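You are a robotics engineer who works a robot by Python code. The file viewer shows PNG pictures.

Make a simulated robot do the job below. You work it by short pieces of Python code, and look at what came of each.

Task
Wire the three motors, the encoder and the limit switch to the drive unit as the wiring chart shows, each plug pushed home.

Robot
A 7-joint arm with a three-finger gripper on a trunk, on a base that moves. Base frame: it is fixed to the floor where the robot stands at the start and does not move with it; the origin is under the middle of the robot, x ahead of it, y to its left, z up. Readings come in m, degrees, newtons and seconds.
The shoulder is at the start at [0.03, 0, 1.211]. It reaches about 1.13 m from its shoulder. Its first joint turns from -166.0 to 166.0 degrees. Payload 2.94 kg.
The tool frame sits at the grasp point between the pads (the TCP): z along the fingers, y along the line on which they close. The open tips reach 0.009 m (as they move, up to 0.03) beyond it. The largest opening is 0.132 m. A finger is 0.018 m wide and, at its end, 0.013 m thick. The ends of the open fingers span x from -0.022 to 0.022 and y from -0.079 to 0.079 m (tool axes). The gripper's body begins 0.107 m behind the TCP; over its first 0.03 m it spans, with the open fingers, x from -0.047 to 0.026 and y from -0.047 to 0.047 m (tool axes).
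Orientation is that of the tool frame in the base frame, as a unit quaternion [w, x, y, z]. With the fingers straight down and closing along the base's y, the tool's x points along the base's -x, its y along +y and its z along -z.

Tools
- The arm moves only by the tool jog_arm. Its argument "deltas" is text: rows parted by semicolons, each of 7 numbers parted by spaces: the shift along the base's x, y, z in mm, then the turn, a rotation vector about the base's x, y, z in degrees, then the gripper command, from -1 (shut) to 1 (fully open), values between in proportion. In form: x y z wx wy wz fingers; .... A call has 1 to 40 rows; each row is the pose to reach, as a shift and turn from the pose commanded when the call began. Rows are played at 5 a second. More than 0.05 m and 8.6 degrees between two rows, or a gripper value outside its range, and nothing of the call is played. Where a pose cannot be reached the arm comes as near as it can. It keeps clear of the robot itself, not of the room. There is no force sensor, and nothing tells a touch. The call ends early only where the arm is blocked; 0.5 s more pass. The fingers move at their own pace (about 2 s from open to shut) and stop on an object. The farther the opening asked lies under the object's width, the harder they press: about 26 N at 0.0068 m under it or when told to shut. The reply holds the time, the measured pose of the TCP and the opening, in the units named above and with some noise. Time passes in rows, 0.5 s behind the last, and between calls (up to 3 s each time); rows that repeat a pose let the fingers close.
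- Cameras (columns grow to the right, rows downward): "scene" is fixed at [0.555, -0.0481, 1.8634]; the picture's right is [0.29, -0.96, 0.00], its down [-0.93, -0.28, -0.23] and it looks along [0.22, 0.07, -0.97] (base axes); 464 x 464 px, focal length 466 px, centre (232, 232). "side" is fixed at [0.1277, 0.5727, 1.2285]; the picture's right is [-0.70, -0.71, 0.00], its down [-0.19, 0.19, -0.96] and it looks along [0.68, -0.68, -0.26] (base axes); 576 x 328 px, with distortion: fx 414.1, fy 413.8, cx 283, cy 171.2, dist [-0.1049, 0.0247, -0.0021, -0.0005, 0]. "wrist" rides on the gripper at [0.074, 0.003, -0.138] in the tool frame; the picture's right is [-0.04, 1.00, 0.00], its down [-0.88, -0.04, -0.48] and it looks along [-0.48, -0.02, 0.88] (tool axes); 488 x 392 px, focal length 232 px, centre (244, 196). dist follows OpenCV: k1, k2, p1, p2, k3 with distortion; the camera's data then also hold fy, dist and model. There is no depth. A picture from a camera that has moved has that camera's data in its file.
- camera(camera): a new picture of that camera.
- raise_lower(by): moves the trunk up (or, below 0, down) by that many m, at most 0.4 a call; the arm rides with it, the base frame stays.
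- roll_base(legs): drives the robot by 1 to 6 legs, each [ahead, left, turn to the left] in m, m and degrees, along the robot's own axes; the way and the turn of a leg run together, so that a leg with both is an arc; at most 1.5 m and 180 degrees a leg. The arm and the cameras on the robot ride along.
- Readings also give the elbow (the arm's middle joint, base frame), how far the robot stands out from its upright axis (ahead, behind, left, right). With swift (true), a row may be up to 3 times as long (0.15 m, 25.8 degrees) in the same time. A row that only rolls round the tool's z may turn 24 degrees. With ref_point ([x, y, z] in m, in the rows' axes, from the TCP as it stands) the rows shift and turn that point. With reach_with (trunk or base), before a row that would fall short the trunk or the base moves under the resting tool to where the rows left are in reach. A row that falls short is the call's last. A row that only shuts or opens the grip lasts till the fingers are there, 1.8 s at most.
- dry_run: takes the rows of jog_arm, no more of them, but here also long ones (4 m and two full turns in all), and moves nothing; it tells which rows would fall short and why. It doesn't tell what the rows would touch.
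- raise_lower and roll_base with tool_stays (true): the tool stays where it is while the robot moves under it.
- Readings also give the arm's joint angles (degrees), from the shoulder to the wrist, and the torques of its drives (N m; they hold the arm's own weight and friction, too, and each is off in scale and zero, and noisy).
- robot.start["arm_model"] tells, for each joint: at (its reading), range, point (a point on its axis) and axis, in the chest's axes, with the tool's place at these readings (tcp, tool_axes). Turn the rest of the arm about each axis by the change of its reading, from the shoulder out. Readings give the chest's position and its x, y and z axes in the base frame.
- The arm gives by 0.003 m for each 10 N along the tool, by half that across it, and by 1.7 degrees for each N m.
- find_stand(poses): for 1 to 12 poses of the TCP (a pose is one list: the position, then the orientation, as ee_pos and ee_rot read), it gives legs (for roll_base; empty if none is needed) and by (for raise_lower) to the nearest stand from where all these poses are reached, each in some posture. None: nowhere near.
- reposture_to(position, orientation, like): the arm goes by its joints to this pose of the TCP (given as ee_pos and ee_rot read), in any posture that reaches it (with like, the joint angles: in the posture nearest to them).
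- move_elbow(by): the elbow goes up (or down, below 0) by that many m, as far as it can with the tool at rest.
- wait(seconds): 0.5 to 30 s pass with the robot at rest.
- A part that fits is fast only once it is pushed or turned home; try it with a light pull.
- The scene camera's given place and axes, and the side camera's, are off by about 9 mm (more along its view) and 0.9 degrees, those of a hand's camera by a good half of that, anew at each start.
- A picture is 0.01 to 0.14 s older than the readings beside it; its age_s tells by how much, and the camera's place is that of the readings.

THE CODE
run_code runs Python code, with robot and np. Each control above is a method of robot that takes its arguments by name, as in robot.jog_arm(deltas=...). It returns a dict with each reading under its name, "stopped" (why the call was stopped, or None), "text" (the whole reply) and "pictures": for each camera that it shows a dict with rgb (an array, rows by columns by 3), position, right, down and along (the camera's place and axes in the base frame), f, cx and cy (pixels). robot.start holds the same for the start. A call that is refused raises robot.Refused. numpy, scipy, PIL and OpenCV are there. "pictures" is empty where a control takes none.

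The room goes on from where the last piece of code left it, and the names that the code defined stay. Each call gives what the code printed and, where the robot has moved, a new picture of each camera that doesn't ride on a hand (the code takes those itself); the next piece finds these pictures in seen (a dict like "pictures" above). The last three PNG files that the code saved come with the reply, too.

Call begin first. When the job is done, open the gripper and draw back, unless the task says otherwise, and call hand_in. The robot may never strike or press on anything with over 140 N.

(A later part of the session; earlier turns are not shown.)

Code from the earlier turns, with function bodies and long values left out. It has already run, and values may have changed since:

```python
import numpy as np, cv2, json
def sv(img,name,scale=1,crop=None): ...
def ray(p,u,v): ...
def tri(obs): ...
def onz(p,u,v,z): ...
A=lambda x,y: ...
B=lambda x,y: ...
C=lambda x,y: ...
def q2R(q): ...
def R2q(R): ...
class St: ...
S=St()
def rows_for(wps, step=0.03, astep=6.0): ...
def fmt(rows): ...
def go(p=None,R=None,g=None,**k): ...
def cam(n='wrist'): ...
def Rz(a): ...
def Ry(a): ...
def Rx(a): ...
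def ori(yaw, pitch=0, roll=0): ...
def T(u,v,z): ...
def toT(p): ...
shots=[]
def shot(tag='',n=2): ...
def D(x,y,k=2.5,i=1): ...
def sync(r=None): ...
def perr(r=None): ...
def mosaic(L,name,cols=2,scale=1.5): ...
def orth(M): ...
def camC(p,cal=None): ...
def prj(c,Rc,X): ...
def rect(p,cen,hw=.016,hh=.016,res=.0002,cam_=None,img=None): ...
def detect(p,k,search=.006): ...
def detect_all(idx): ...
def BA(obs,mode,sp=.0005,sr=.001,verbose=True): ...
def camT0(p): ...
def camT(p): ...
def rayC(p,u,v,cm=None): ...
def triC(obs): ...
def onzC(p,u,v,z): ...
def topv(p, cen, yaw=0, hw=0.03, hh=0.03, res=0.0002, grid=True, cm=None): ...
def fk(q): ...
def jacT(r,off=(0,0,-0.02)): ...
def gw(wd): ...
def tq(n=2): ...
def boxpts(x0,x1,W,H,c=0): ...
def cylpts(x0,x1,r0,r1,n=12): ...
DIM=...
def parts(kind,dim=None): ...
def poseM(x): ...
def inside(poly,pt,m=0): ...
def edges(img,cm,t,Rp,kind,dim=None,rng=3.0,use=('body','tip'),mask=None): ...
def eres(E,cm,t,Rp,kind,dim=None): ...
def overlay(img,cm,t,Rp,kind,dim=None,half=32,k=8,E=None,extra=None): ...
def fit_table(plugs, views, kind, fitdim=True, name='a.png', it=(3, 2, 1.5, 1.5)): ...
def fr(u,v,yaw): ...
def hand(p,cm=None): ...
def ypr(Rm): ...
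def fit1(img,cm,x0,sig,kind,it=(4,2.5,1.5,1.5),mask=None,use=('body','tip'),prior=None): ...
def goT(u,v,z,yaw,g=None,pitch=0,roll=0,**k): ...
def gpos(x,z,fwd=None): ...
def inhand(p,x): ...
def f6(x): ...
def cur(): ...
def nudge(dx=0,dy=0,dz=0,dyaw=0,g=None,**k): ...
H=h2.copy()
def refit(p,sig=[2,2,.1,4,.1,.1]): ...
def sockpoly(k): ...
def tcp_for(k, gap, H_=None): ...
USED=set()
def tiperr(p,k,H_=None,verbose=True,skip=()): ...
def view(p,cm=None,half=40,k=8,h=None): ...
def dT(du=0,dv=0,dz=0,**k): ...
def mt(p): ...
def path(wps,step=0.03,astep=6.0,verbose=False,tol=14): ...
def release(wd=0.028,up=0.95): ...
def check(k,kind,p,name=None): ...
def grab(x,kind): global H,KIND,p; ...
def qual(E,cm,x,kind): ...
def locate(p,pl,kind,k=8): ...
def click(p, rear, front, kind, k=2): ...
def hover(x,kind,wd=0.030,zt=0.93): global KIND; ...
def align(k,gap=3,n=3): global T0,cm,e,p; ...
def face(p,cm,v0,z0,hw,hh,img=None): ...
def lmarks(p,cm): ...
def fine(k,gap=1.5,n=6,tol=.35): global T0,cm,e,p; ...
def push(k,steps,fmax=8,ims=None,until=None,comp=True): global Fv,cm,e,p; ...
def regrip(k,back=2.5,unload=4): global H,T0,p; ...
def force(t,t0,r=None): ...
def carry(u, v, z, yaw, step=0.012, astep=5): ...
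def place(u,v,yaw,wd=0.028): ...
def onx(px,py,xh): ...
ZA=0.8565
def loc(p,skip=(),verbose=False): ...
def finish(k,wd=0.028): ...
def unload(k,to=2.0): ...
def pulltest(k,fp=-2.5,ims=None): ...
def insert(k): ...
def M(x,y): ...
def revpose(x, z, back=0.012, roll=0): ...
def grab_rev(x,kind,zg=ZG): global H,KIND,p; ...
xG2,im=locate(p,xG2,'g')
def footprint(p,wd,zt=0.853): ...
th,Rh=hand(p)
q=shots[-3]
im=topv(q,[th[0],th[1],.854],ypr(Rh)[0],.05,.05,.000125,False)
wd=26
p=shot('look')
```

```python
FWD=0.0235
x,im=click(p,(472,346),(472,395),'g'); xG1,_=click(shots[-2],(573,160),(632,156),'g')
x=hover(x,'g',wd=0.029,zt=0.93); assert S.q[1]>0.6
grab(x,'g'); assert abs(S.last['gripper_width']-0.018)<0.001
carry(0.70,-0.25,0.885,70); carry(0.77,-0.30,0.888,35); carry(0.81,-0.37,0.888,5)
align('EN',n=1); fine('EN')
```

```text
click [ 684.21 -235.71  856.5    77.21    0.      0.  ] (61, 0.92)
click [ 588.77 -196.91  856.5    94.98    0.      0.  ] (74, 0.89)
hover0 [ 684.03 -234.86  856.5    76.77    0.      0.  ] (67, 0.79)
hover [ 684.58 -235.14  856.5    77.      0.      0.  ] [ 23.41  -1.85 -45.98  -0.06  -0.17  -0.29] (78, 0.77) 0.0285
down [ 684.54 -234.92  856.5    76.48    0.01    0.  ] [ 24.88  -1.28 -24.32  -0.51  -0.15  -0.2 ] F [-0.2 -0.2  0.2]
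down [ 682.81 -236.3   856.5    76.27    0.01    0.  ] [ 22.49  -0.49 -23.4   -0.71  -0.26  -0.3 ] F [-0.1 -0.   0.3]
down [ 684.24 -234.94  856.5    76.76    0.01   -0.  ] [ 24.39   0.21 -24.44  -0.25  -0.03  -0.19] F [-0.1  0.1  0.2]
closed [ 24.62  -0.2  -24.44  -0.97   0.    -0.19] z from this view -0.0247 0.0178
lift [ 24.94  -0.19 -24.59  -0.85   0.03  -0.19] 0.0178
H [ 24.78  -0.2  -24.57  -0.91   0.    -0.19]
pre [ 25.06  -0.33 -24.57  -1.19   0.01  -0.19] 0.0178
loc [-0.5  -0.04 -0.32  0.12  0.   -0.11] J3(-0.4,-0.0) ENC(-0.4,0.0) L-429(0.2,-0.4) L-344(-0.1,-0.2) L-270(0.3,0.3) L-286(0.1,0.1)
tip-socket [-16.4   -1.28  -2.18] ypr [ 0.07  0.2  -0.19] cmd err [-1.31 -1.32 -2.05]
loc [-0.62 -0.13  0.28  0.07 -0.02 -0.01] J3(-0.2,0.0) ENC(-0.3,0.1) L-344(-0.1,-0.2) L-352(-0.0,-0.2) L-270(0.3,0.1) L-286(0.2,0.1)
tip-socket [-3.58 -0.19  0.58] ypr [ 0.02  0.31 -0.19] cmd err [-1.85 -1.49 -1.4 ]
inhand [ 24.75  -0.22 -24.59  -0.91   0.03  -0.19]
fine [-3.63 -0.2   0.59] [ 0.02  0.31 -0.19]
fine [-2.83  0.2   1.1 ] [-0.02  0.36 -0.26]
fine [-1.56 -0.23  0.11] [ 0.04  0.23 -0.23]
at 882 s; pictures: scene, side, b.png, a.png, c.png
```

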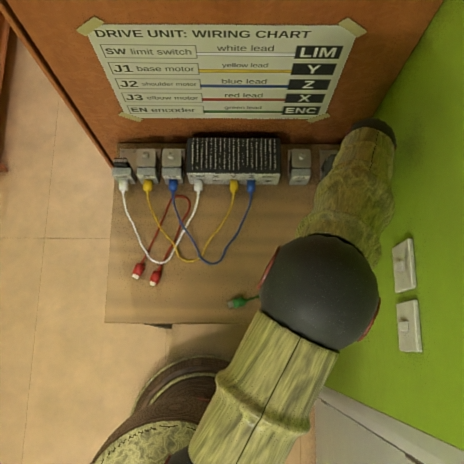

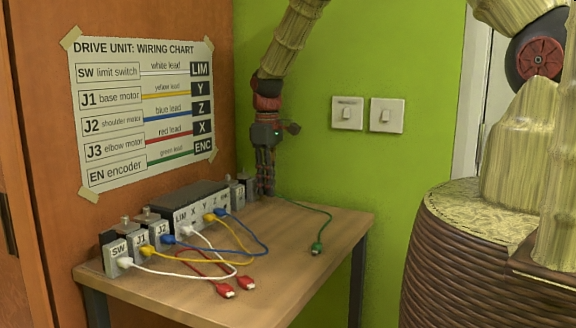

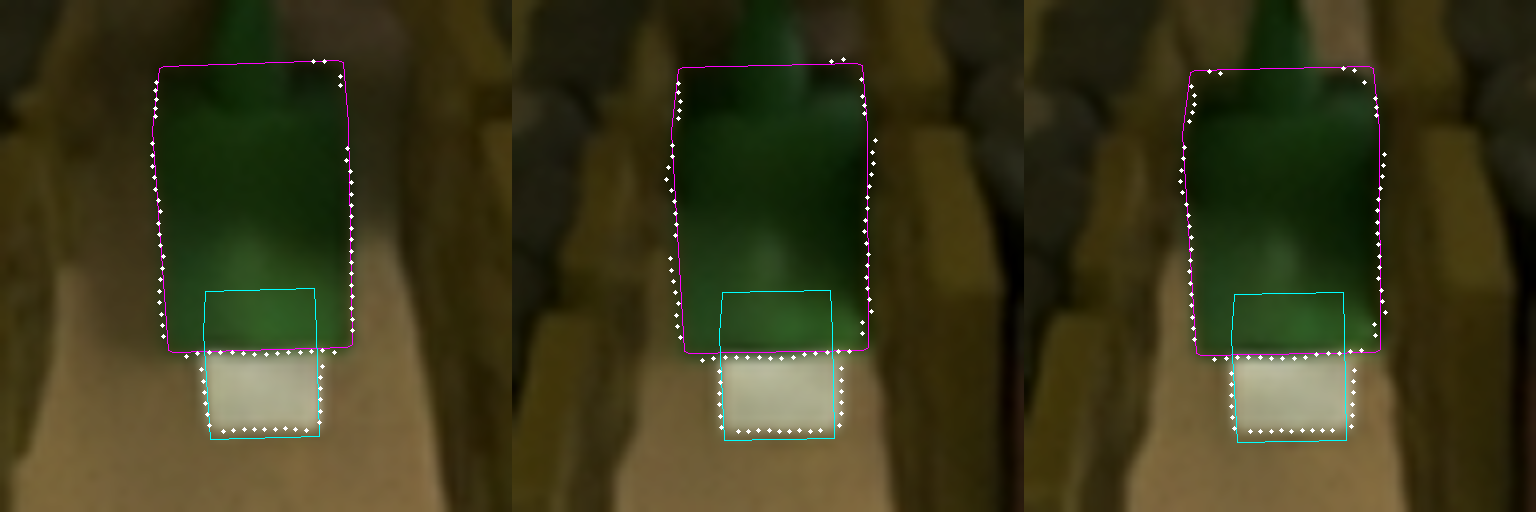

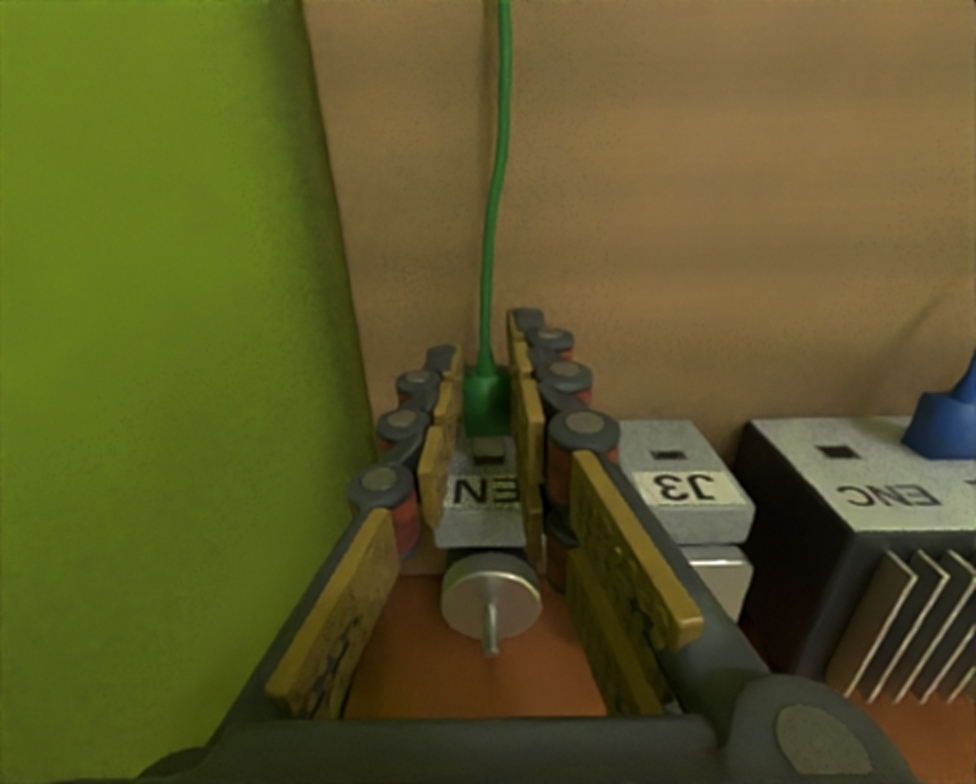

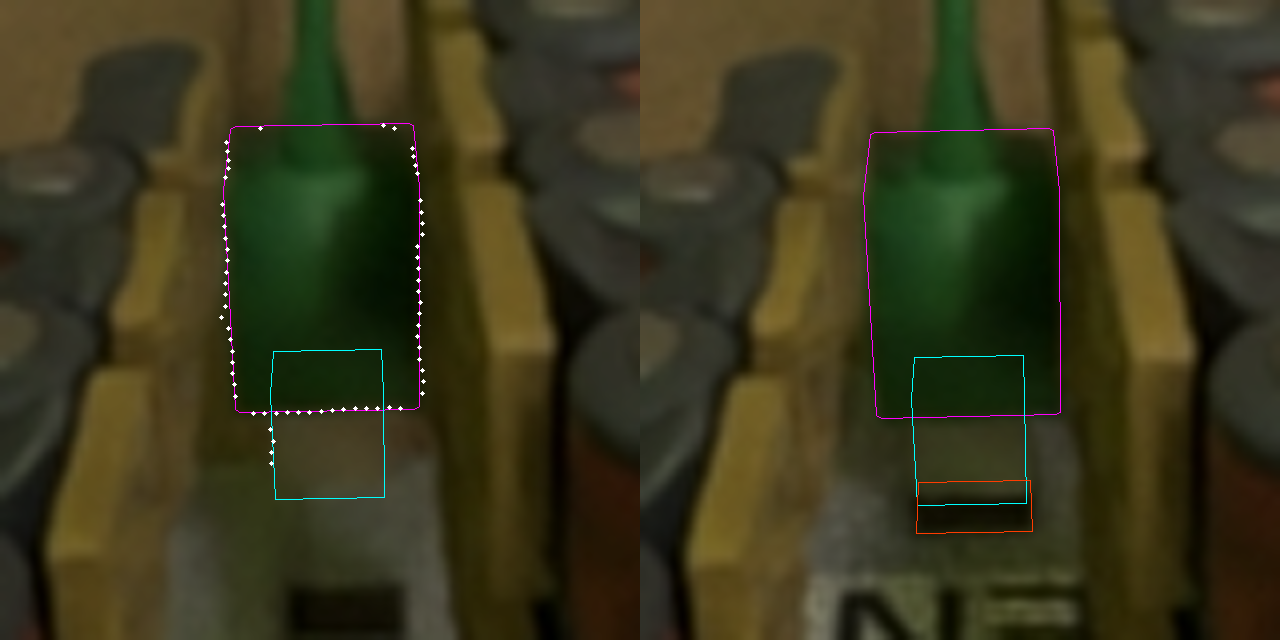

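```python
DIM['g']=np.array([24,18,14.5,12.0,11.7,8,.5]); H[0]=.0249;H[1]=-.00005;H[3]=-0.4; nudge(dyaw=-0.5); fine('EN'); ok=insert('EN'); print(ok)
```

```text
fine [-2.32 -0.8   0.46] [-0.01  0.26 -0.31]
fine [-1.16  0.48 -0.31] [-0.06  0.26 -0.26]
fine [-1.95  0.09 -0.39] [-0.06  0.34 -0.21]
fine [-0.72  0.34  0.05] [ 0.04  0.3  -0.23]
tip [0.05 0.4  0.71] ypr [ 0.   0.3 -0.3] F [0.3 0.1 0.1] cmd [ 831.1 -421.6  905.1] h [25.   -0.3  -1.07] w 0.0178
tip [1.22 0.2  0.14] ypr [ 0.   0.3 -0.2] F [-0.  -0.   1.1] cmd [ 832.3 -421.6  905.1] h [24.67 -0.7  -2.35] w 0.0178
tip [ 2.03  0.51 -0.07] ypr [-0.   0.4 -0.3] F [1.7 0.9 1. ] cmd [ 833.5 -421.6  905.1] h [24.91 -0.56 -1.74] w 0.0178
tip [2.89 0.11 0.29] ypr [-0.1  0.4 -0.3] F [3.  1.7 0.9] cmd [ 835.  -421.6  905.1] h [24.91 -0.49 -1.74] w 0.0178
tip [4.08 0.06 0.13] ypr [ 0.1  0.4 -0.3] F [ 3.9 -0.2 -1.2] cmd [ 836.5 -421.7  905.1] h [25.15 -0.57 -1.88] w 0.0178
tip [6.   0.09 0.12] ypr [-0.1  0.4 -0.2] F [2.9 1.1 0.6] cmd [ 838.  -421.7  905.2] h [25.21 -0.59 -2.  ] w 0.0178
tip [ 6.65 -0.12  0.35] ypr [ 0.1  0.3 -0.2] F [ 5.3 -0.4 -0.9] cmd [ 839.5 -421.8  905.1] h [24.96 -0.58 -2.05] w 0.0178
tip [ 7.47 -0.08  0.16] ypr [-0.1  0.1 -0.2] F [ 6.7  0.9 -0.8] cmd [ 841.  -421.8  905.2] h [24.92 -0.75 -2.59] w 0.0178
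tip [ 7.84 -0.02 -0.01] ypr [ 0.   0.4 -0.1] F [8.  1.1 1.1] cmd [ 842.5 -421.8  905.3] h [24.93 -0.66 -2.31] w 0.0178
tip [ 9.93  0.06 -0.4 ] ypr [ 0.1  0.4 -0. ] F [ 8.  -0.1  1.5] cmd [ 844.  -421.9  905.2] h [26.16 -0.74 -2.4 ] w 0.0178
tip [11.47 -0.1  -0.12] ypr [-0.   0.4 -0. ] F [7.7 1.  1.1] cmd [ 845.5 -421.9  905. ] h [25.24 -0.43 -1.46] w 0.0178
tip [12.13 -0.15  0.09] ypr [ 0.1  0.5 -0.1] F [ 8.7 -0.1  0.7] cmd [ 847.  -422.   904.9] h [25.46 -0.6  -1.96] w 0.0178
tip [12.79  0.07 -1.4 ] ypr [0.2 0.6 0. ] F [11.4 -0.3  0.7] cmd [ 848.5 -422.   904.8] h [25.52 -0.69 -2.21] w 0.0178
tip [12.75  0.01 -1.58] ypr [0.2 0.8 0.1] F [14.9 -0.3  1.5] cmd [ 850.  -421.9  904.8] h [25.45 -0.66 -1.96] w 0.0178
tip [13.07  0.12 -2.04] ypr [0.2 1.  0.1] F [17.9  1.3  1.7] cmd [ 851.5 -421.9  904.6] h [25.43 -0.59 -1.76] w 0.0178
tip [12.92  0.04 -1.82] ypr [ 0.1  0.7 -0. ] F [9.8 2.1 2.7] cmd [ 847.5 -421.9  904.6] h [25.41 -0.6  -1.88] w 0.0178
tip [12.78 -0.02 -1.62] ypr [ 0.1  0.4 -0.2] F [3.  1.8 3. ] cmd [ 844.7 -421.9  904.6] h [25.35 -0.65 -2.09] w 0.0178
tip [12.74 -0.02 -1.58] ypr [ 0.1  0.3 -0.2] F [0.3 1.6 4. ] cmd [ 843.5 -421.9  904.6] h [25.48 -0.64 -2.03] w 0.0178
tip [12.68 -0.   -1.27] ypr [ 0.   0.1 -0.3] F [-4.5  1.7  3.8] cmd [ 842.8 -421.9  904.6] h [25.38 -0.54 -1.65] w 0.0178
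depth pushed 13.07 under pull 12.68 of 12.0
tip [12.75  0.07 -1.42] ypr [-0.   0.2 -0.2] F [2.7 1.5 2. ] cmd [ 845.8 -421.9  904.6] h [25.41 -0.6  -1.9 ] w 0.0178
tip [12.86  0.08 -1.52] ypr [ 0.   0.7 -0. ] F [11.9  2.2  1.4] cmd [ 848.8 -421.9  904.6] h [25.48 -0.56 -1.71] w 0.0178
tip [12.85  0.15 -1.56] ypr [ 0.1  0.5 -0.1] F [2.7 1.3 3.7] cmd [ 845.  -421.9  904.6] h [25.38 -0.53 -1.6 ] w 0.0178
True
at 922 s; pictures: scene, side, a.png
```

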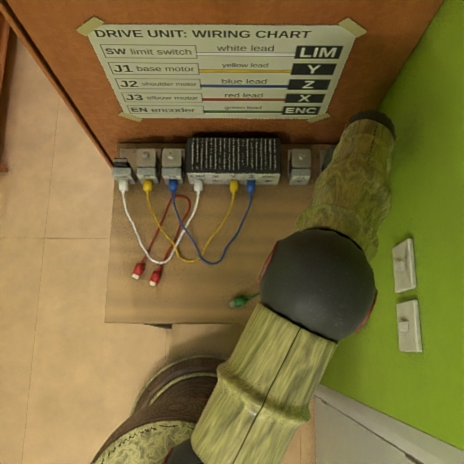

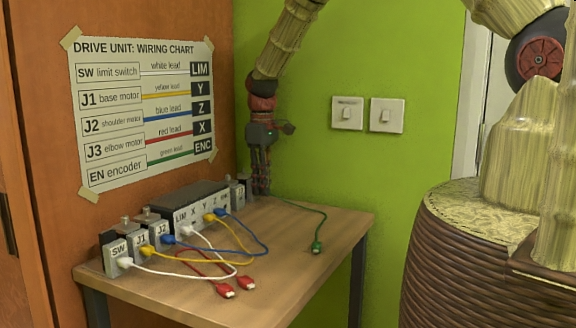

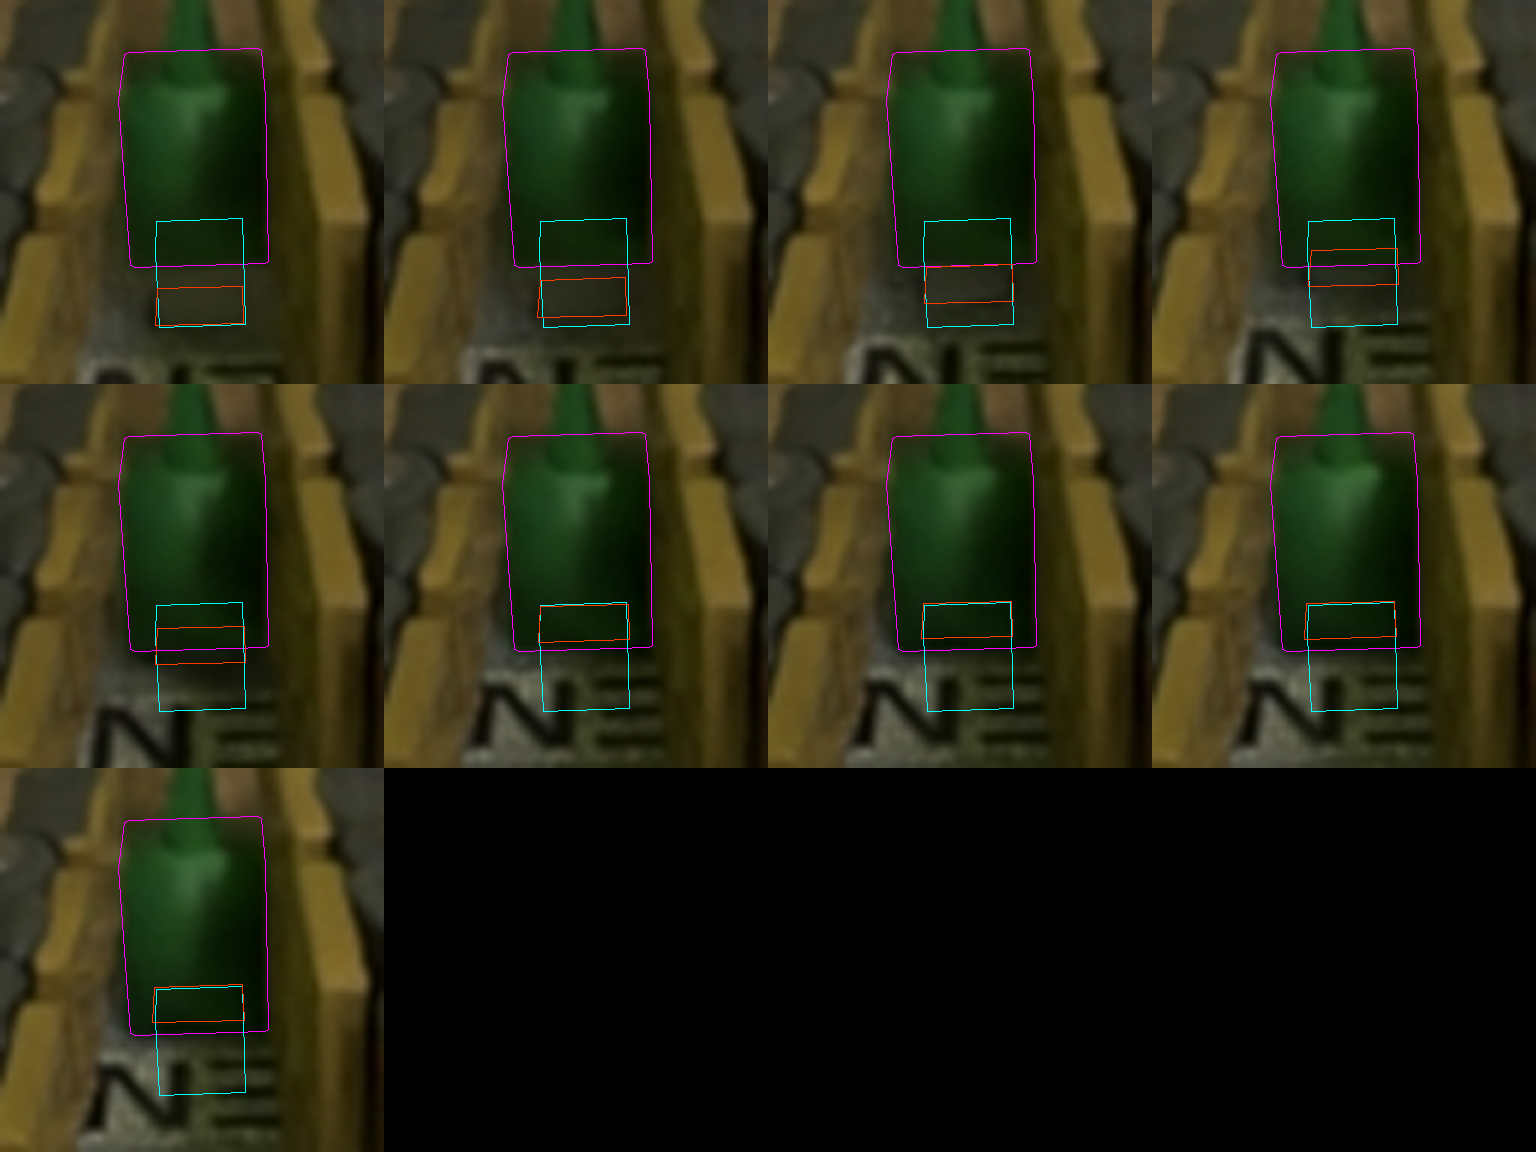

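```python
dT(0,-0.2,-0.5); release(0.027); USED.add('EN')
goT(0.855,-0.405,0.965,0,gw(0.027)); go(g=gw(0.07)); p=shot('chk'); im=check('EN','g',p); sv(im,'b.png'); sv(p,'c.png',2)
goT(0.70,-0.28,0.96,30); goT(0.61,-0.23,0.935,105,gw(0.07)); p=shot('look'); sv(p,'a.png',2)
```

```text
EN body front - socket [ 0.38 -0.34  0.  ] [-1.2  0.   0. ]
at 938 s; pictures: scene, side, b.png, c.png, a.png
```

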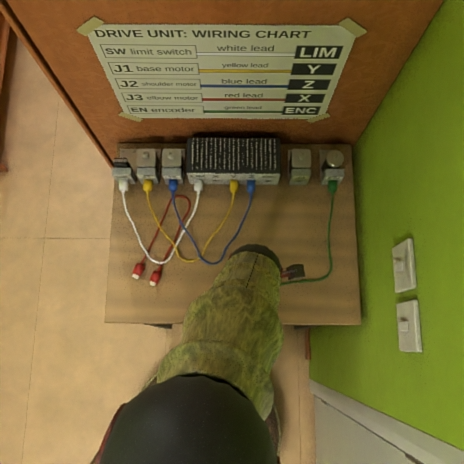

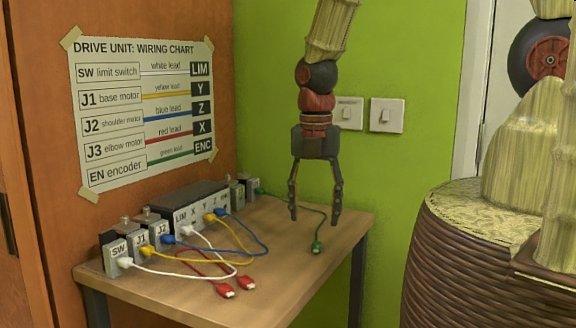

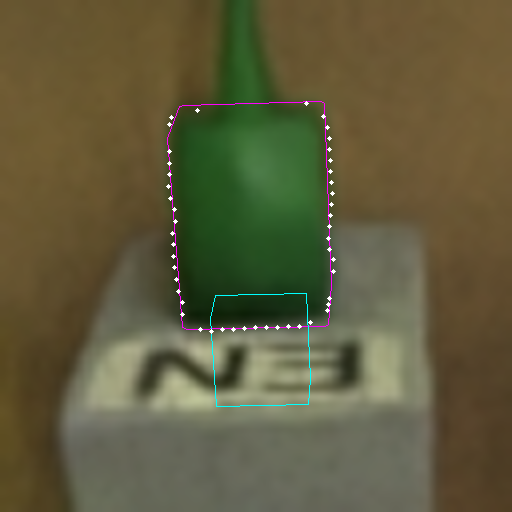

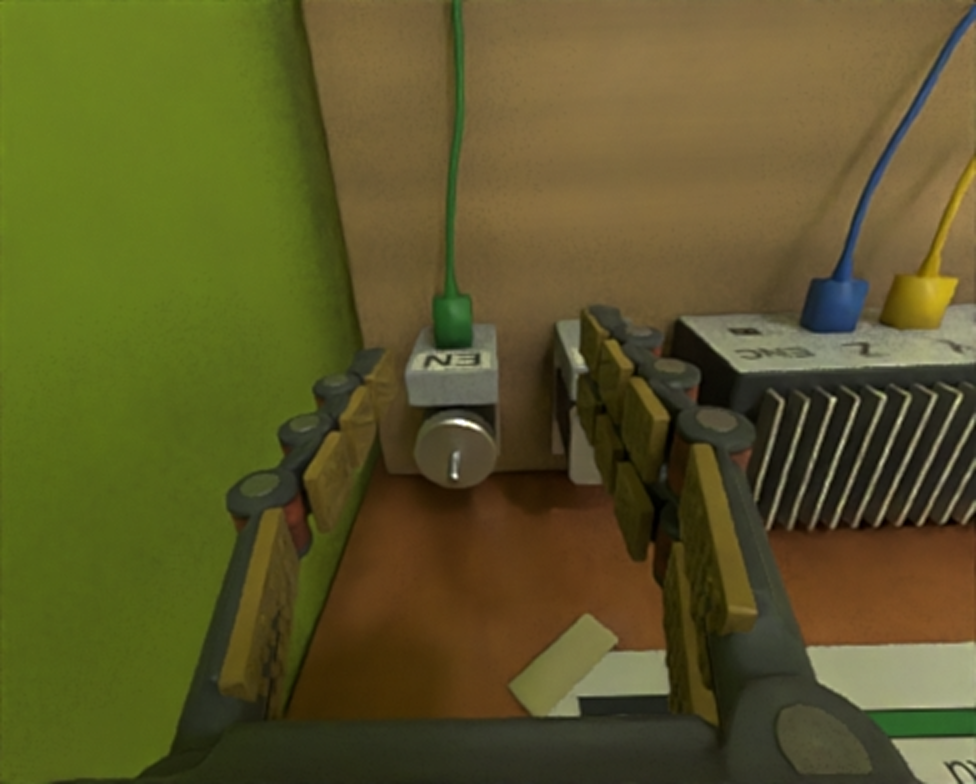

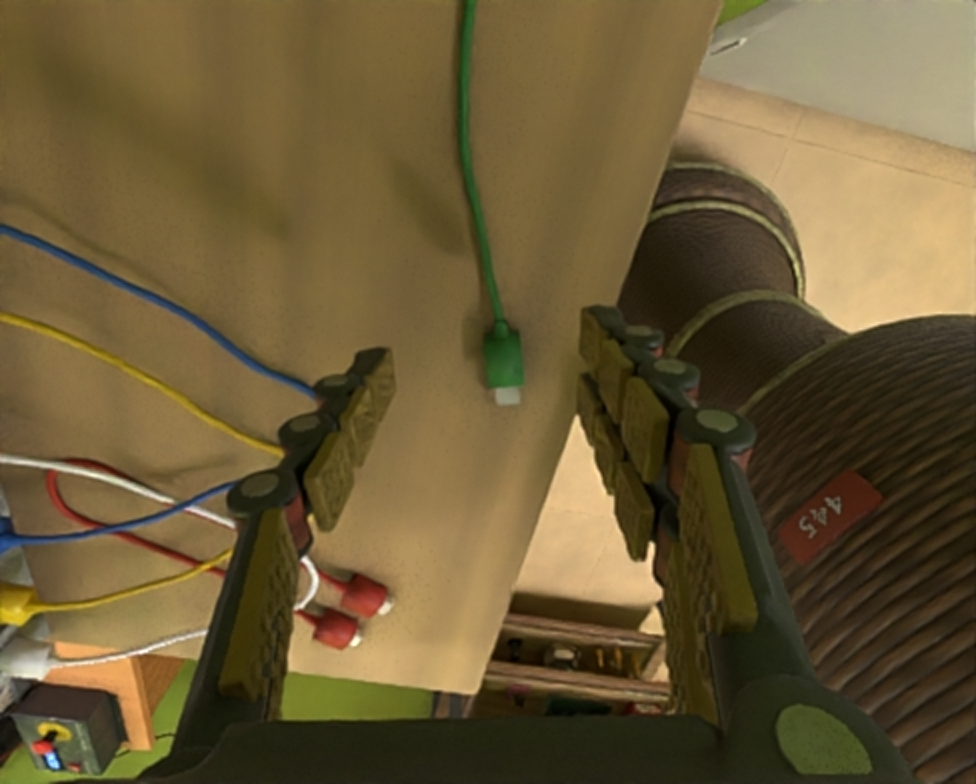

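```python
x,im=click(p,(502,336),(506,386),'g')
x=hover(x,'g',wd=0.029,zt=0.93); assert S.q[1]>0.6
grab(x,'g'); assert abs(S.last['gripper_width']-0.018)<0.001
H[3]+=0.4; H[1]+=0.00012
carry(0.62,-0.21,0.90,95); carry(0.72,-0.24,0.915,50); carry(0.80,-0.28,0.905,5)
align('ENC',n=1); fine('ENC')
```

```text
click [ 591.12 -205.51  856.5   109.15    0.      0.  ] (65, 0.97)
hover0 [ 590.77 -204.94  856.5   108.65    0.      0.  ] (65, 1.0)
hover [ 591.37 -204.37  856.5   108.39    0.     -0.  ] [ 23.95  -3.78 -46.52  -0.2   -0.07  -0.41] (74, 0.97) 0.0289
down [ 591.15 -205.11  856.5   108.55    0.     -0.  ] [ 24.76  -1.29 -24.51  -0.07  -0.04  -0.49] F [-0.1  0.2  0.5]
down [ 590.94 -205.03  856.5   108.71    0.01    0.  ] [ 22.75  -0.48 -24.13   0.22  -0.08  -0.48] F [-0.1 -0.1  0.7]
down [ 590.84 -204.38  856.5   109.09    0.01    0.  ] [ 23.9    0.43 -24.11   0.46   0.06  -0.49] F [-0.1 -0.   0.9]
closed [ 23.86  -0.13 -24.11  -0.66   0.08  -0.49] z from this view -0.0242 0.0181
lift [ 23.93  -0.12 -24.17  -0.54   0.1   -0.49] 0.0181
H [ 23.89  -0.12 -24.15  -0.6    0.08  -0.49]
pre [ 24.12  -0.11 -24.16  -0.35   0.08  -0.49] 0.0181
loc [-0.16  0.78  0.03  0.06 -0.01  0.01] ENC(0.0,0.1) X(-0.2,0.0) L-417(0.1,-0.1) L-429(0.0,-0.2) L-344(-0.1,0.0) L-352(-0.1,-0.0) L-286(0.1,0.3) L-198(0.1,0.0) L-158(-0.0,-0.1) L-125(0.1,-0.1)
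tip-socket [-15.74  -0.48  -2.09] ypr [ 0.04 -0.05 -0.54] cmd err [-0.79 -0.48 -2.16]
loc [ 0.45  0.25 -0.73  0.14  0.01 -0.18] J3(-0.2,0.1) X(0.0,0.1) L-417(0.2,-0.1) L-429(-0.0,-0.1) L-344(-0.0,-0.0) L-352(0.0,-0.1) L-198(0.2,0.2) L-158(-0.0,0.0) L-125(-0.1,-0.1)
tip-socket [-3.5  -0.44  1.23] ypr [ 0.06 -0.03 -0.54] cmd err [-1.28 -0.94 -0.92]
inhand [ 23.98  -0.28 -24.16  -0.93   0.1   -0.48]
fine [-3.53 -0.44  1.25] [ 0.06 -0.03 -0.53]
fine [-2.11  0.3   0.23] [ 0.03 -0.12 -0.55]
at 971 s; pictures: scene, side, b.png, a.png, c.png
```

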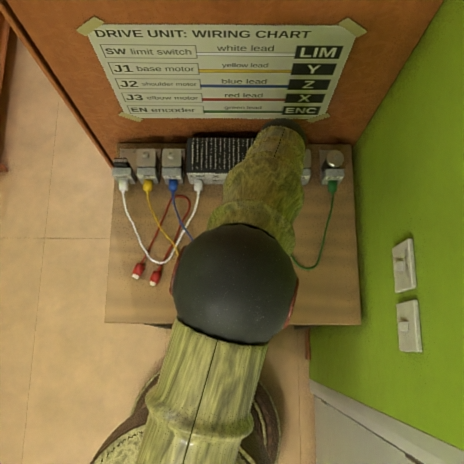

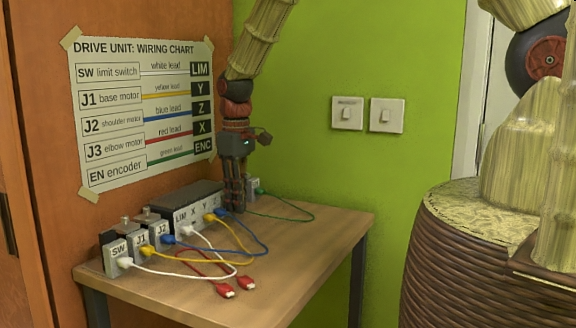

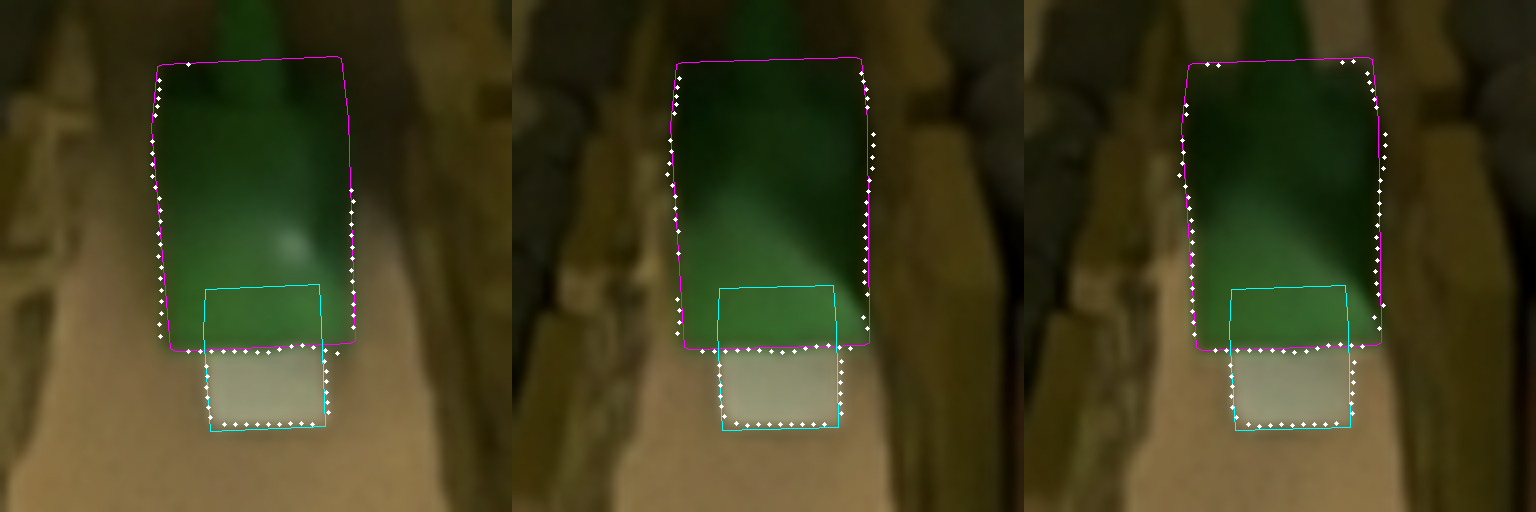

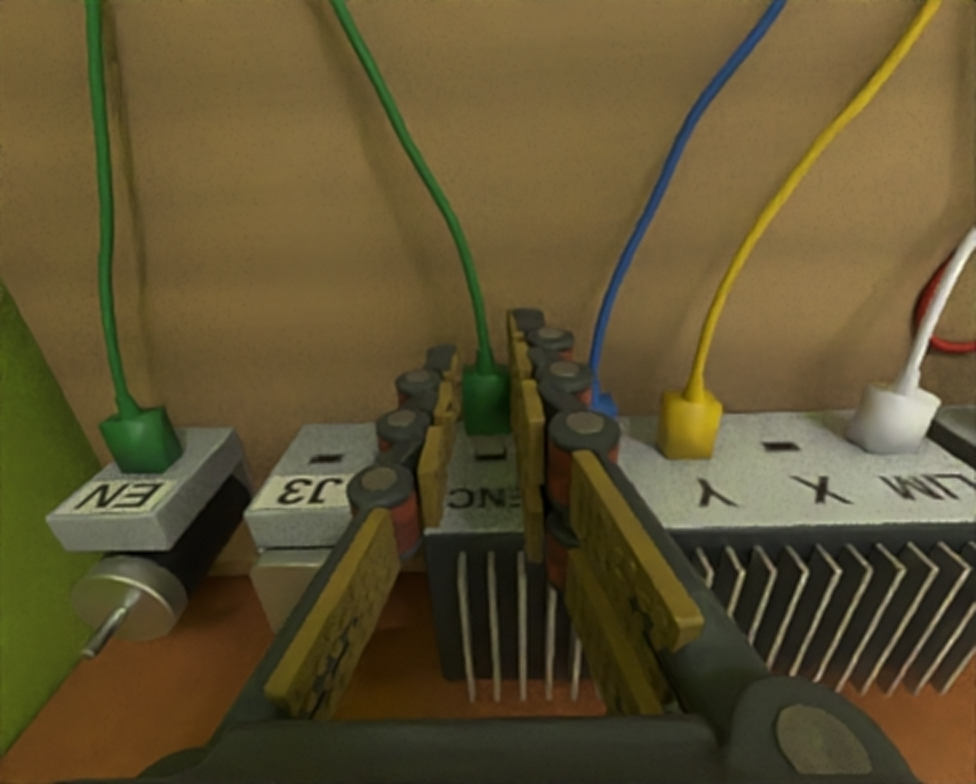

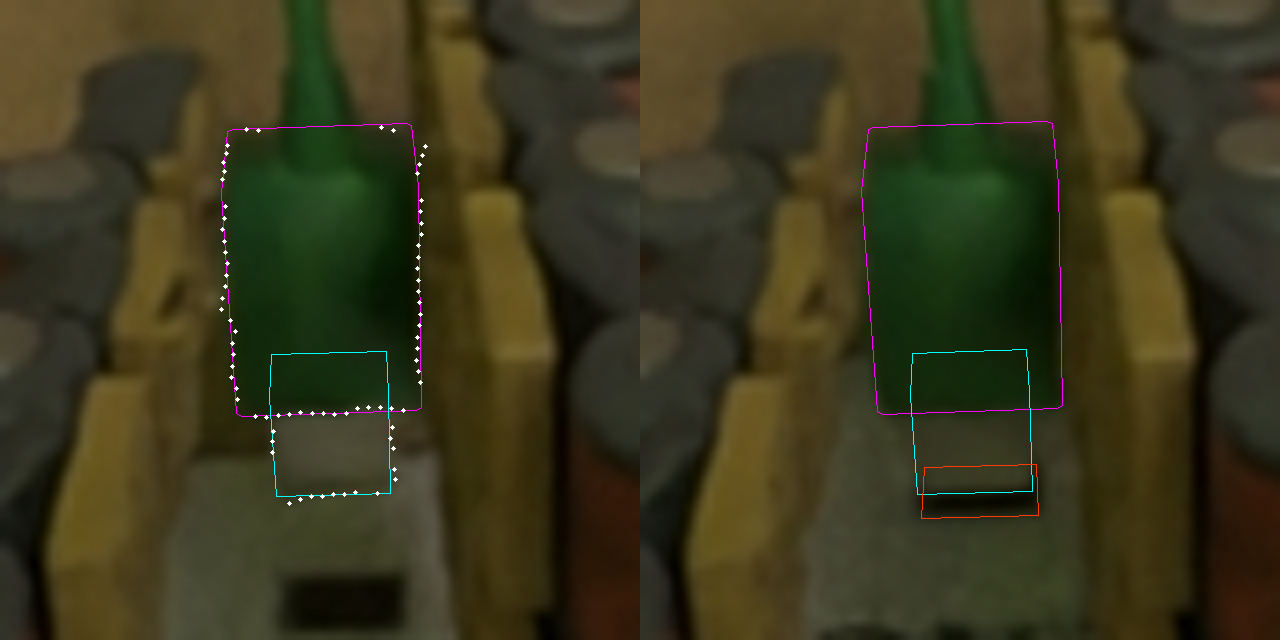

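```python
ok=insert('ENC'); print(ok)
```

```text
tip [-2.08  0.29  0.23] ypr [ 0.  -0.1 -0.6] F [-0.2 -0.2  0. ] cmd [ 830.7 -277.5  904.8] h [23.98 -0.33 -0.94] w 0.0181
tip [ 0.23 -0.18  0.38] ypr [ 0.  -0.1 -0.6] F [-0.1  0.1  0.2] cmd [ 831.9 -277.6  904.7] h [24.28 -0.39 -1.06] w 0.0181
tip [ 1.34  0.33 -0.59] ypr [ 0.   0.  -0.6] F [0.3 0.1 1.1] cmd [ 833.1 -277.6  904.7] h [24.26 -0.61 -1.88] w 0.0181
tip [ 1.99  0.04 -0.53] ypr [ 0.1  0.3 -0.5] F [ 1.3 -0.4  3.7] cmd [ 834.3 -277.6  904.7] h [23.88 -0.53 -1.68] w 0.0181
tip [ 3.25  0.26 -0.52] ypr [-0.1  0.5 -0.1] F [2.6 1.5 3.8] cmd [ 835.8 -277.6  904.7] h [24.11 -0.58 -2.01] w 0.0181
tip [ 5.54  0.1  -0.56] ypr [-0.1  0.4 -0.1] F [2.4 0.8 2.4] cmd [ 837.3 -277.8  904.3] h [24.06 -0.34 -1.18] w 0.0181
tip [ 5.98  0.18 -0.61] ypr [-0.1  0.4 -0.1] F [4.  0.9 0.4] cmd [ 838.8 -277.8  904. ] h [24.14 -0.38 -1.18] w 0.0181
tip [ 6.68  0.24 -0.57] ypr [-0.   0.4 -0.1] F [5.9 0.8 0.1] cmd [ 840.3 -277.9  904. ] h [24.23 -0.39 -1.33] w 0.0181
tip [ 7.41  0.15 -0.6 ] ypr [0.1 0.6 0. ] F [ 7.4 -0.6  2.1] cmd [ 841.8 -278.   904. ] h [24.2  -0.33 -1.23] w 0.0181
tip [ 9.17 -0.16 -0.31] ypr [ 0.   0.6 -0.1] F [ 8.7 -0.2  1.2] cmd [ 843.3 -277.9  903.8] h [26.1  -0.29 -0.81] w 0.0181
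tip [10.92 -0.08 -0.64] ypr [-0.   0.5 -0.1] F [ 7.2 -0.7  1.7] cmd [ 844.8 -277.9  903.7] h [25.2  -0.29 -0.93] w 0.0181
tip [12.23 -0.09 -0.62] ypr [ 0.   0.4 -0. ] F [7.9 0.5 2.1] cmd [ 846.3 -277.8  903.5] h [24.26 -0.25 -0.94] w 0.0181
tip [12.2  -0.04 -0.71] ypr [ 0.1  0.8 -0. ] F [11.8  0.8  1.2] cmd [ 847.8 -277.9  903.3] h [24.23 -0.25 -0.98] w 0.0181
tip [12.29  0.01 -0.88] ypr [0.1 0.8 0. ] F [13.7  0.8  1.3] cmd [ 849.3 -277.9  903.2] h [24.27 -0.32 -1.08] w 0.0181
tip [12.39  0.05 -1.38] ypr [0.2 1.2 0.1] F [18.7 -1.3 -1. ] cmd [ 850.8 -278.   903. ] h [24.38 -0.33 -1.17] w 0.0181
tip [12.38  0.05 -1.34] ypr [0.1 0.9 0. ] F [10.4  0.1  1.2] cmd [ 846.8 -278.   903. ] h [24.4  -0.38 -1.22] w 0.0181
tip [12.39  0.04 -1.35] ypr [ 0.2  0.3 -0. ] F [ 5.3 -1.9 -0.1] cmd [ 843.9 -278.   903. ] h [24.86 -0.26 -0.75] w 0.0181
tip [12.32  0.01 -1.31] ypr [ 0.2  0.3 -0. ] F [ 1.8 -2.   1.2] cmd [ 842.1 -278.   903. ] h [24.93 -0.28 -0.81] w 0.0181
tip [12.28 -0.04 -1.27] ypr [0.2 0.1 0. ] F [-3.8 -2.2  1.6] cmd [ 841.2 -278.   903. ] h [24.9  -0.26 -0.75] w 0.0181
depth pushed 12.39 under pull 12.28 of 12.0
tip [12.26 -0.05 -1.31] ypr [0.2 0.2 0. ] F [ 1.3 -2.1 -0. ] cmd [ 844.2 -278.   903. ] h [24.93 -0.29 -0.85] w 0.0181
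tip [12.23 -0.03 -1.35] ypr [0.1 0.6 0.1] F [ 8.2 -1.5 -0.4] cmd [ 847.2 -278.   903. ] h [25.04 -0.26 -0.68] w 0.0181
tip [12.34 -0.   -1.41] ypr [0.2 0.8 0.1] F [12.2 -1.6 -0.7] cmd [ 849.2 -278.   903. ] h [25.13 -0.27 -0.69] w 0.0181
tip [12.37 -0.03 -1.39] ypr [0.2 0.6 0. ] F [ 6.7 -1.5  0.2] cmd [ 845.3 -278.   903. ] h [25.14 -0.28 -0.77] w 0.0181
tip [12.33 -0.05 -1.39] ypr [0.2 0.4 0. ] F [ 2.5 -2.2 -0.1] cmd [ 843.5 -278.   903. ] h [24.96 -0.25 -0.75] w 0.0181
True
at 1006 s; pictures: scene, side, a.png
```

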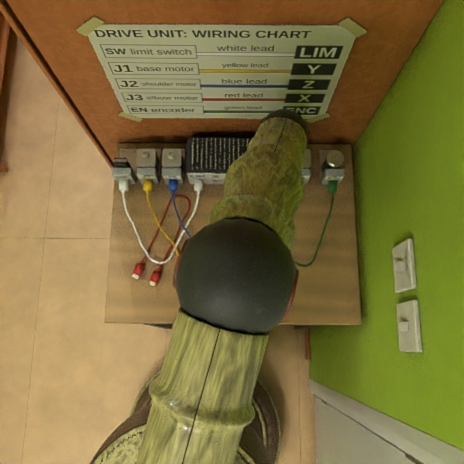

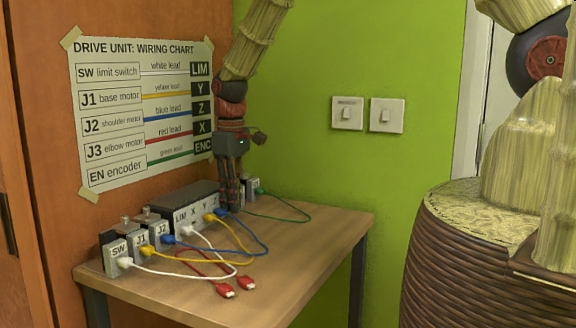

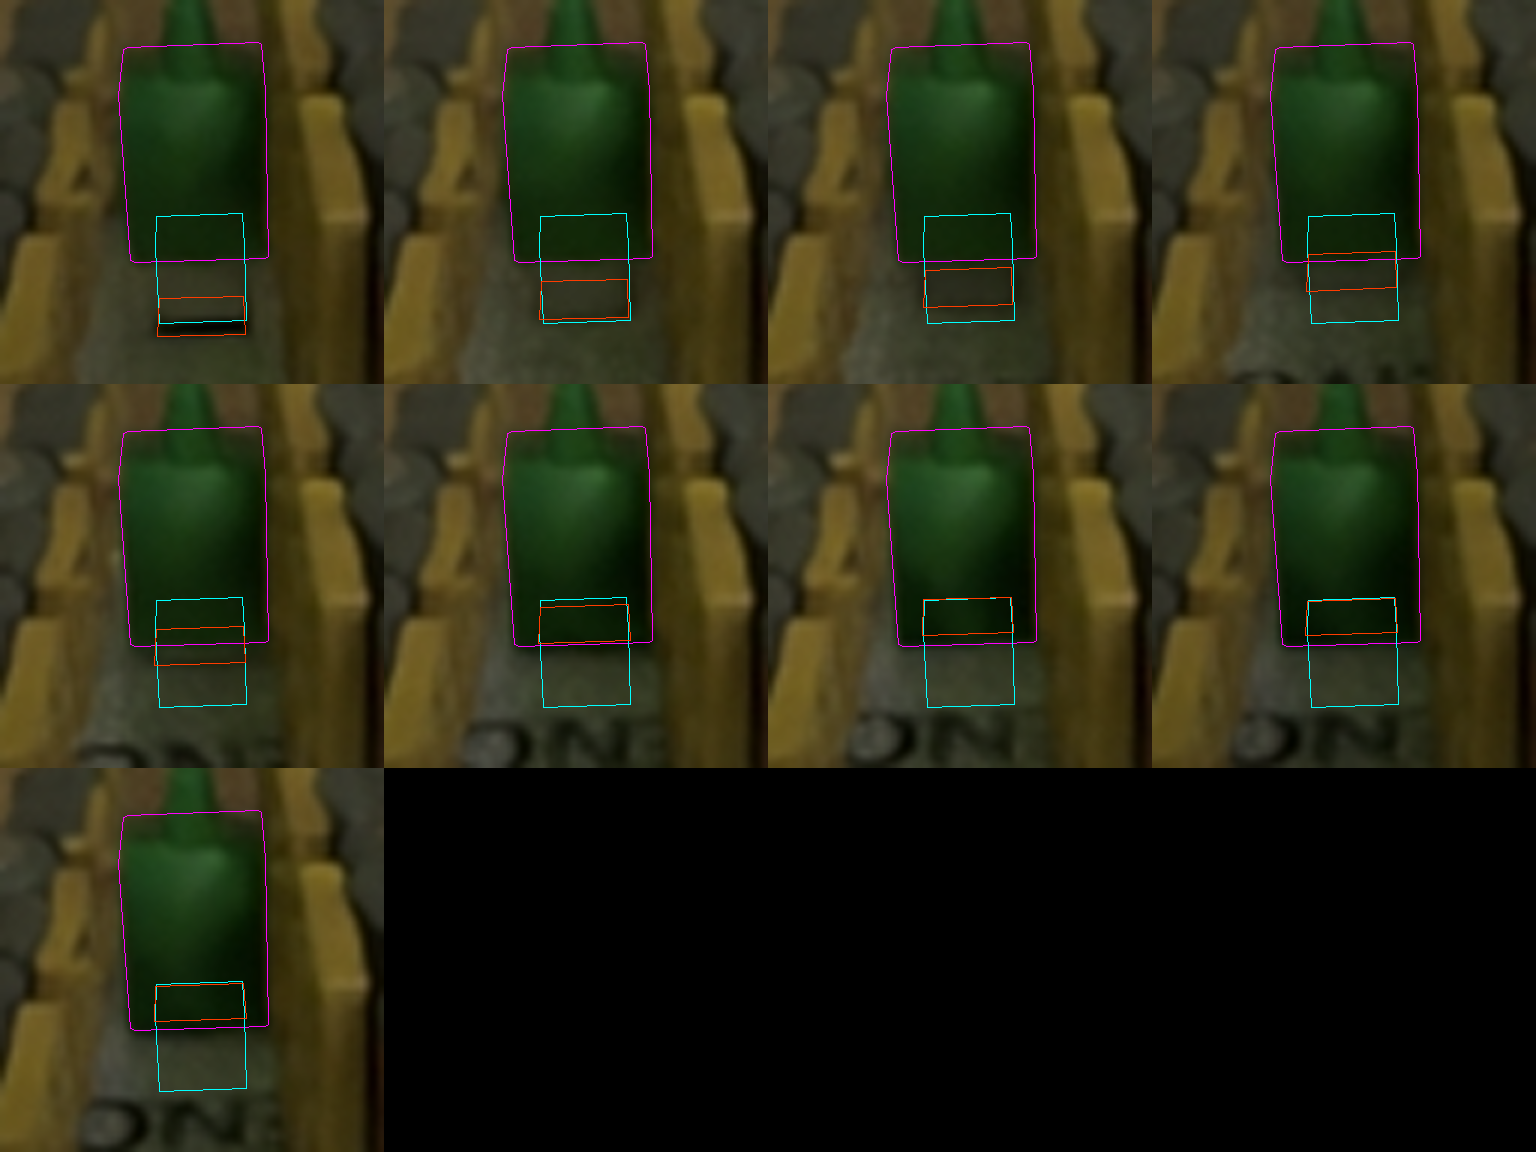

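```python
dT(0,0.2,0); p=finish('ENC',0.026); sv(p,'c.png',2)
goT(0.67,-0.02,0.945,-23,gw(0.1)); p=shot('look'); sv(p,'a.png',2)
```

```text
ENC body front - socket [-0.05 -0.66 -0.  ] [-1.2 -0.   0. ]
at 1017 s; pictures: scene, side, b.png, c.png, a.png
```

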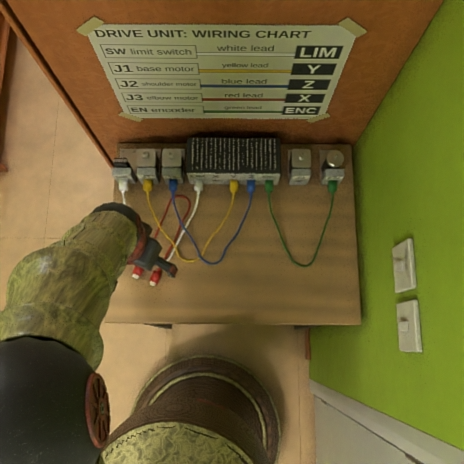

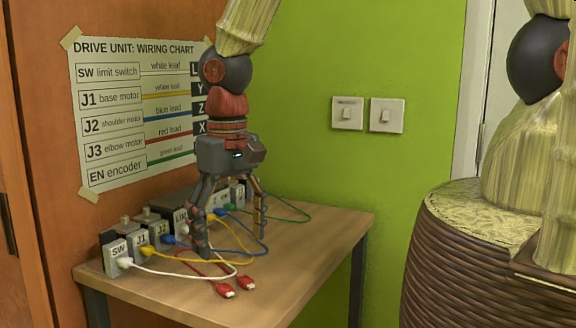

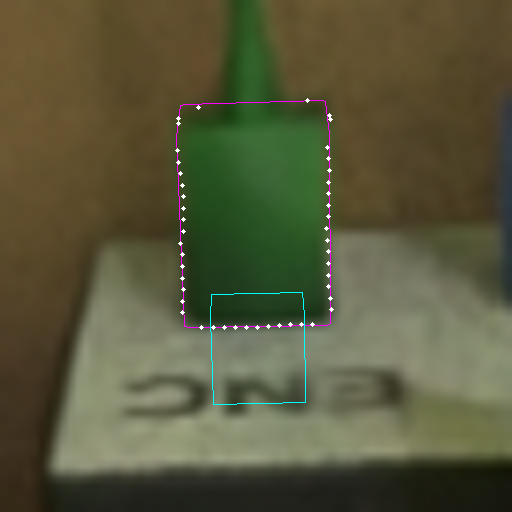

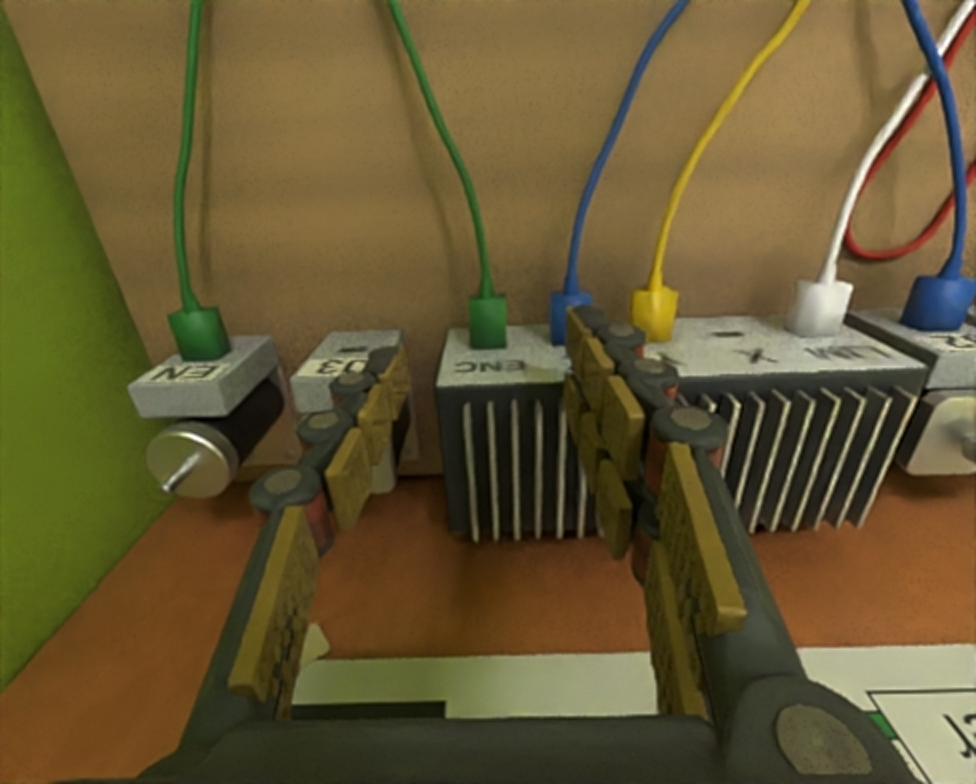

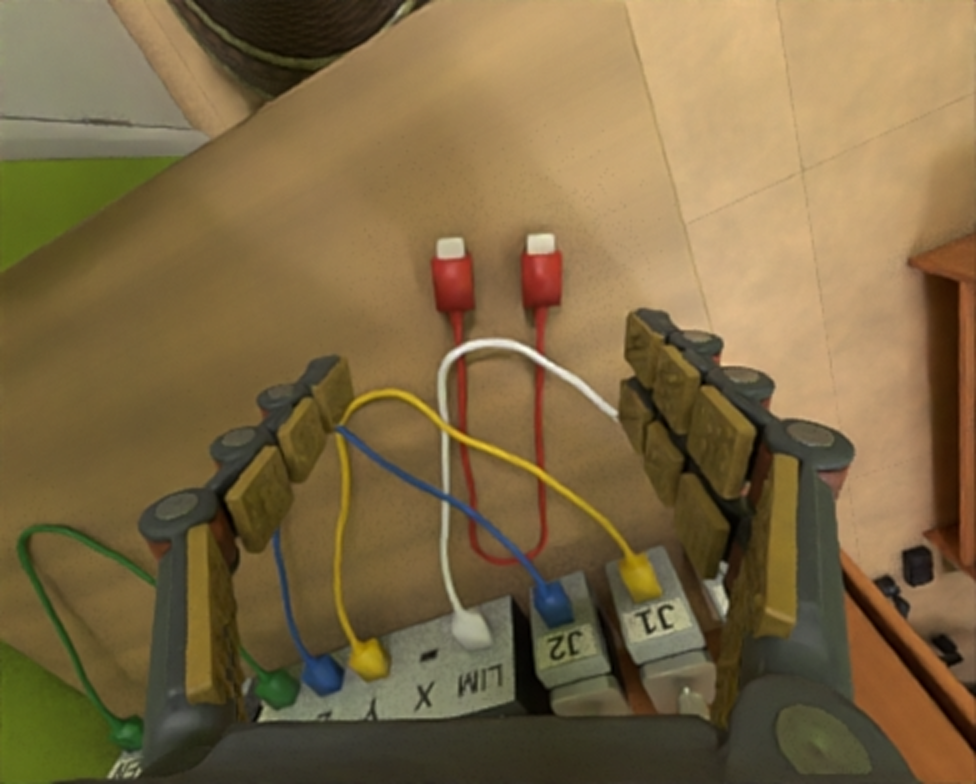

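```python
xR1,im=click(p,(454,308),(451,256),'m'); xR2,im2=click(p,(542,304),(542,252),'m')
goT(**revpose(xR1,0.93,back=0.009),g=gw(0.028)); goT(**revpose(xR1,0.903,back=0.009),step=.01)
p=shot('hover'); xR1,im=locate(p,xR1,'m'); h=inhand(p,xR1); print(f6(xR1),S.q,f6(h)); sv(p,'c.png',2); assert S.q[1]>0.7
nudge(dx=h[0]*1e3+9,dy=h[1]*1e3); grab_rev(xR1,'m'); H[3]=H[3]%360
carry(0.615,-0.06,ZA+0.008,185); carry(0.605,-0.14,ZA+0.008,225); carry(0.605,-0.22,ZA+0.01,250)
p=shot('tow'); sv(p,'a.png',2)
```

```text
click [636.2  -22.1  856.5  158.31   0.    -0.01] (52, 0.94)
click [652.6   16.62 856.5  157.66   0.     0.  ] (53, 1.0)
[636.11 -21.62 856.5  157.55   0.     0.  ] (58, 1.0) [ -8.77   1.44 -46.58 179.3    0.1    0.15]
down [636.52 -22.98 856.5  156.98   0.    -0.  ] [ -8.16  -0.7  -25.07 178.85   0.15   0.02] F [-0.  -0.2  0.2] (66, 0.91)
H [ -8.6   -0.07 -25.06 179.85   0.16  -0.  ] 0.0182
at 1035 s; pictures: scene, side, c.png, b.png, a.png
```

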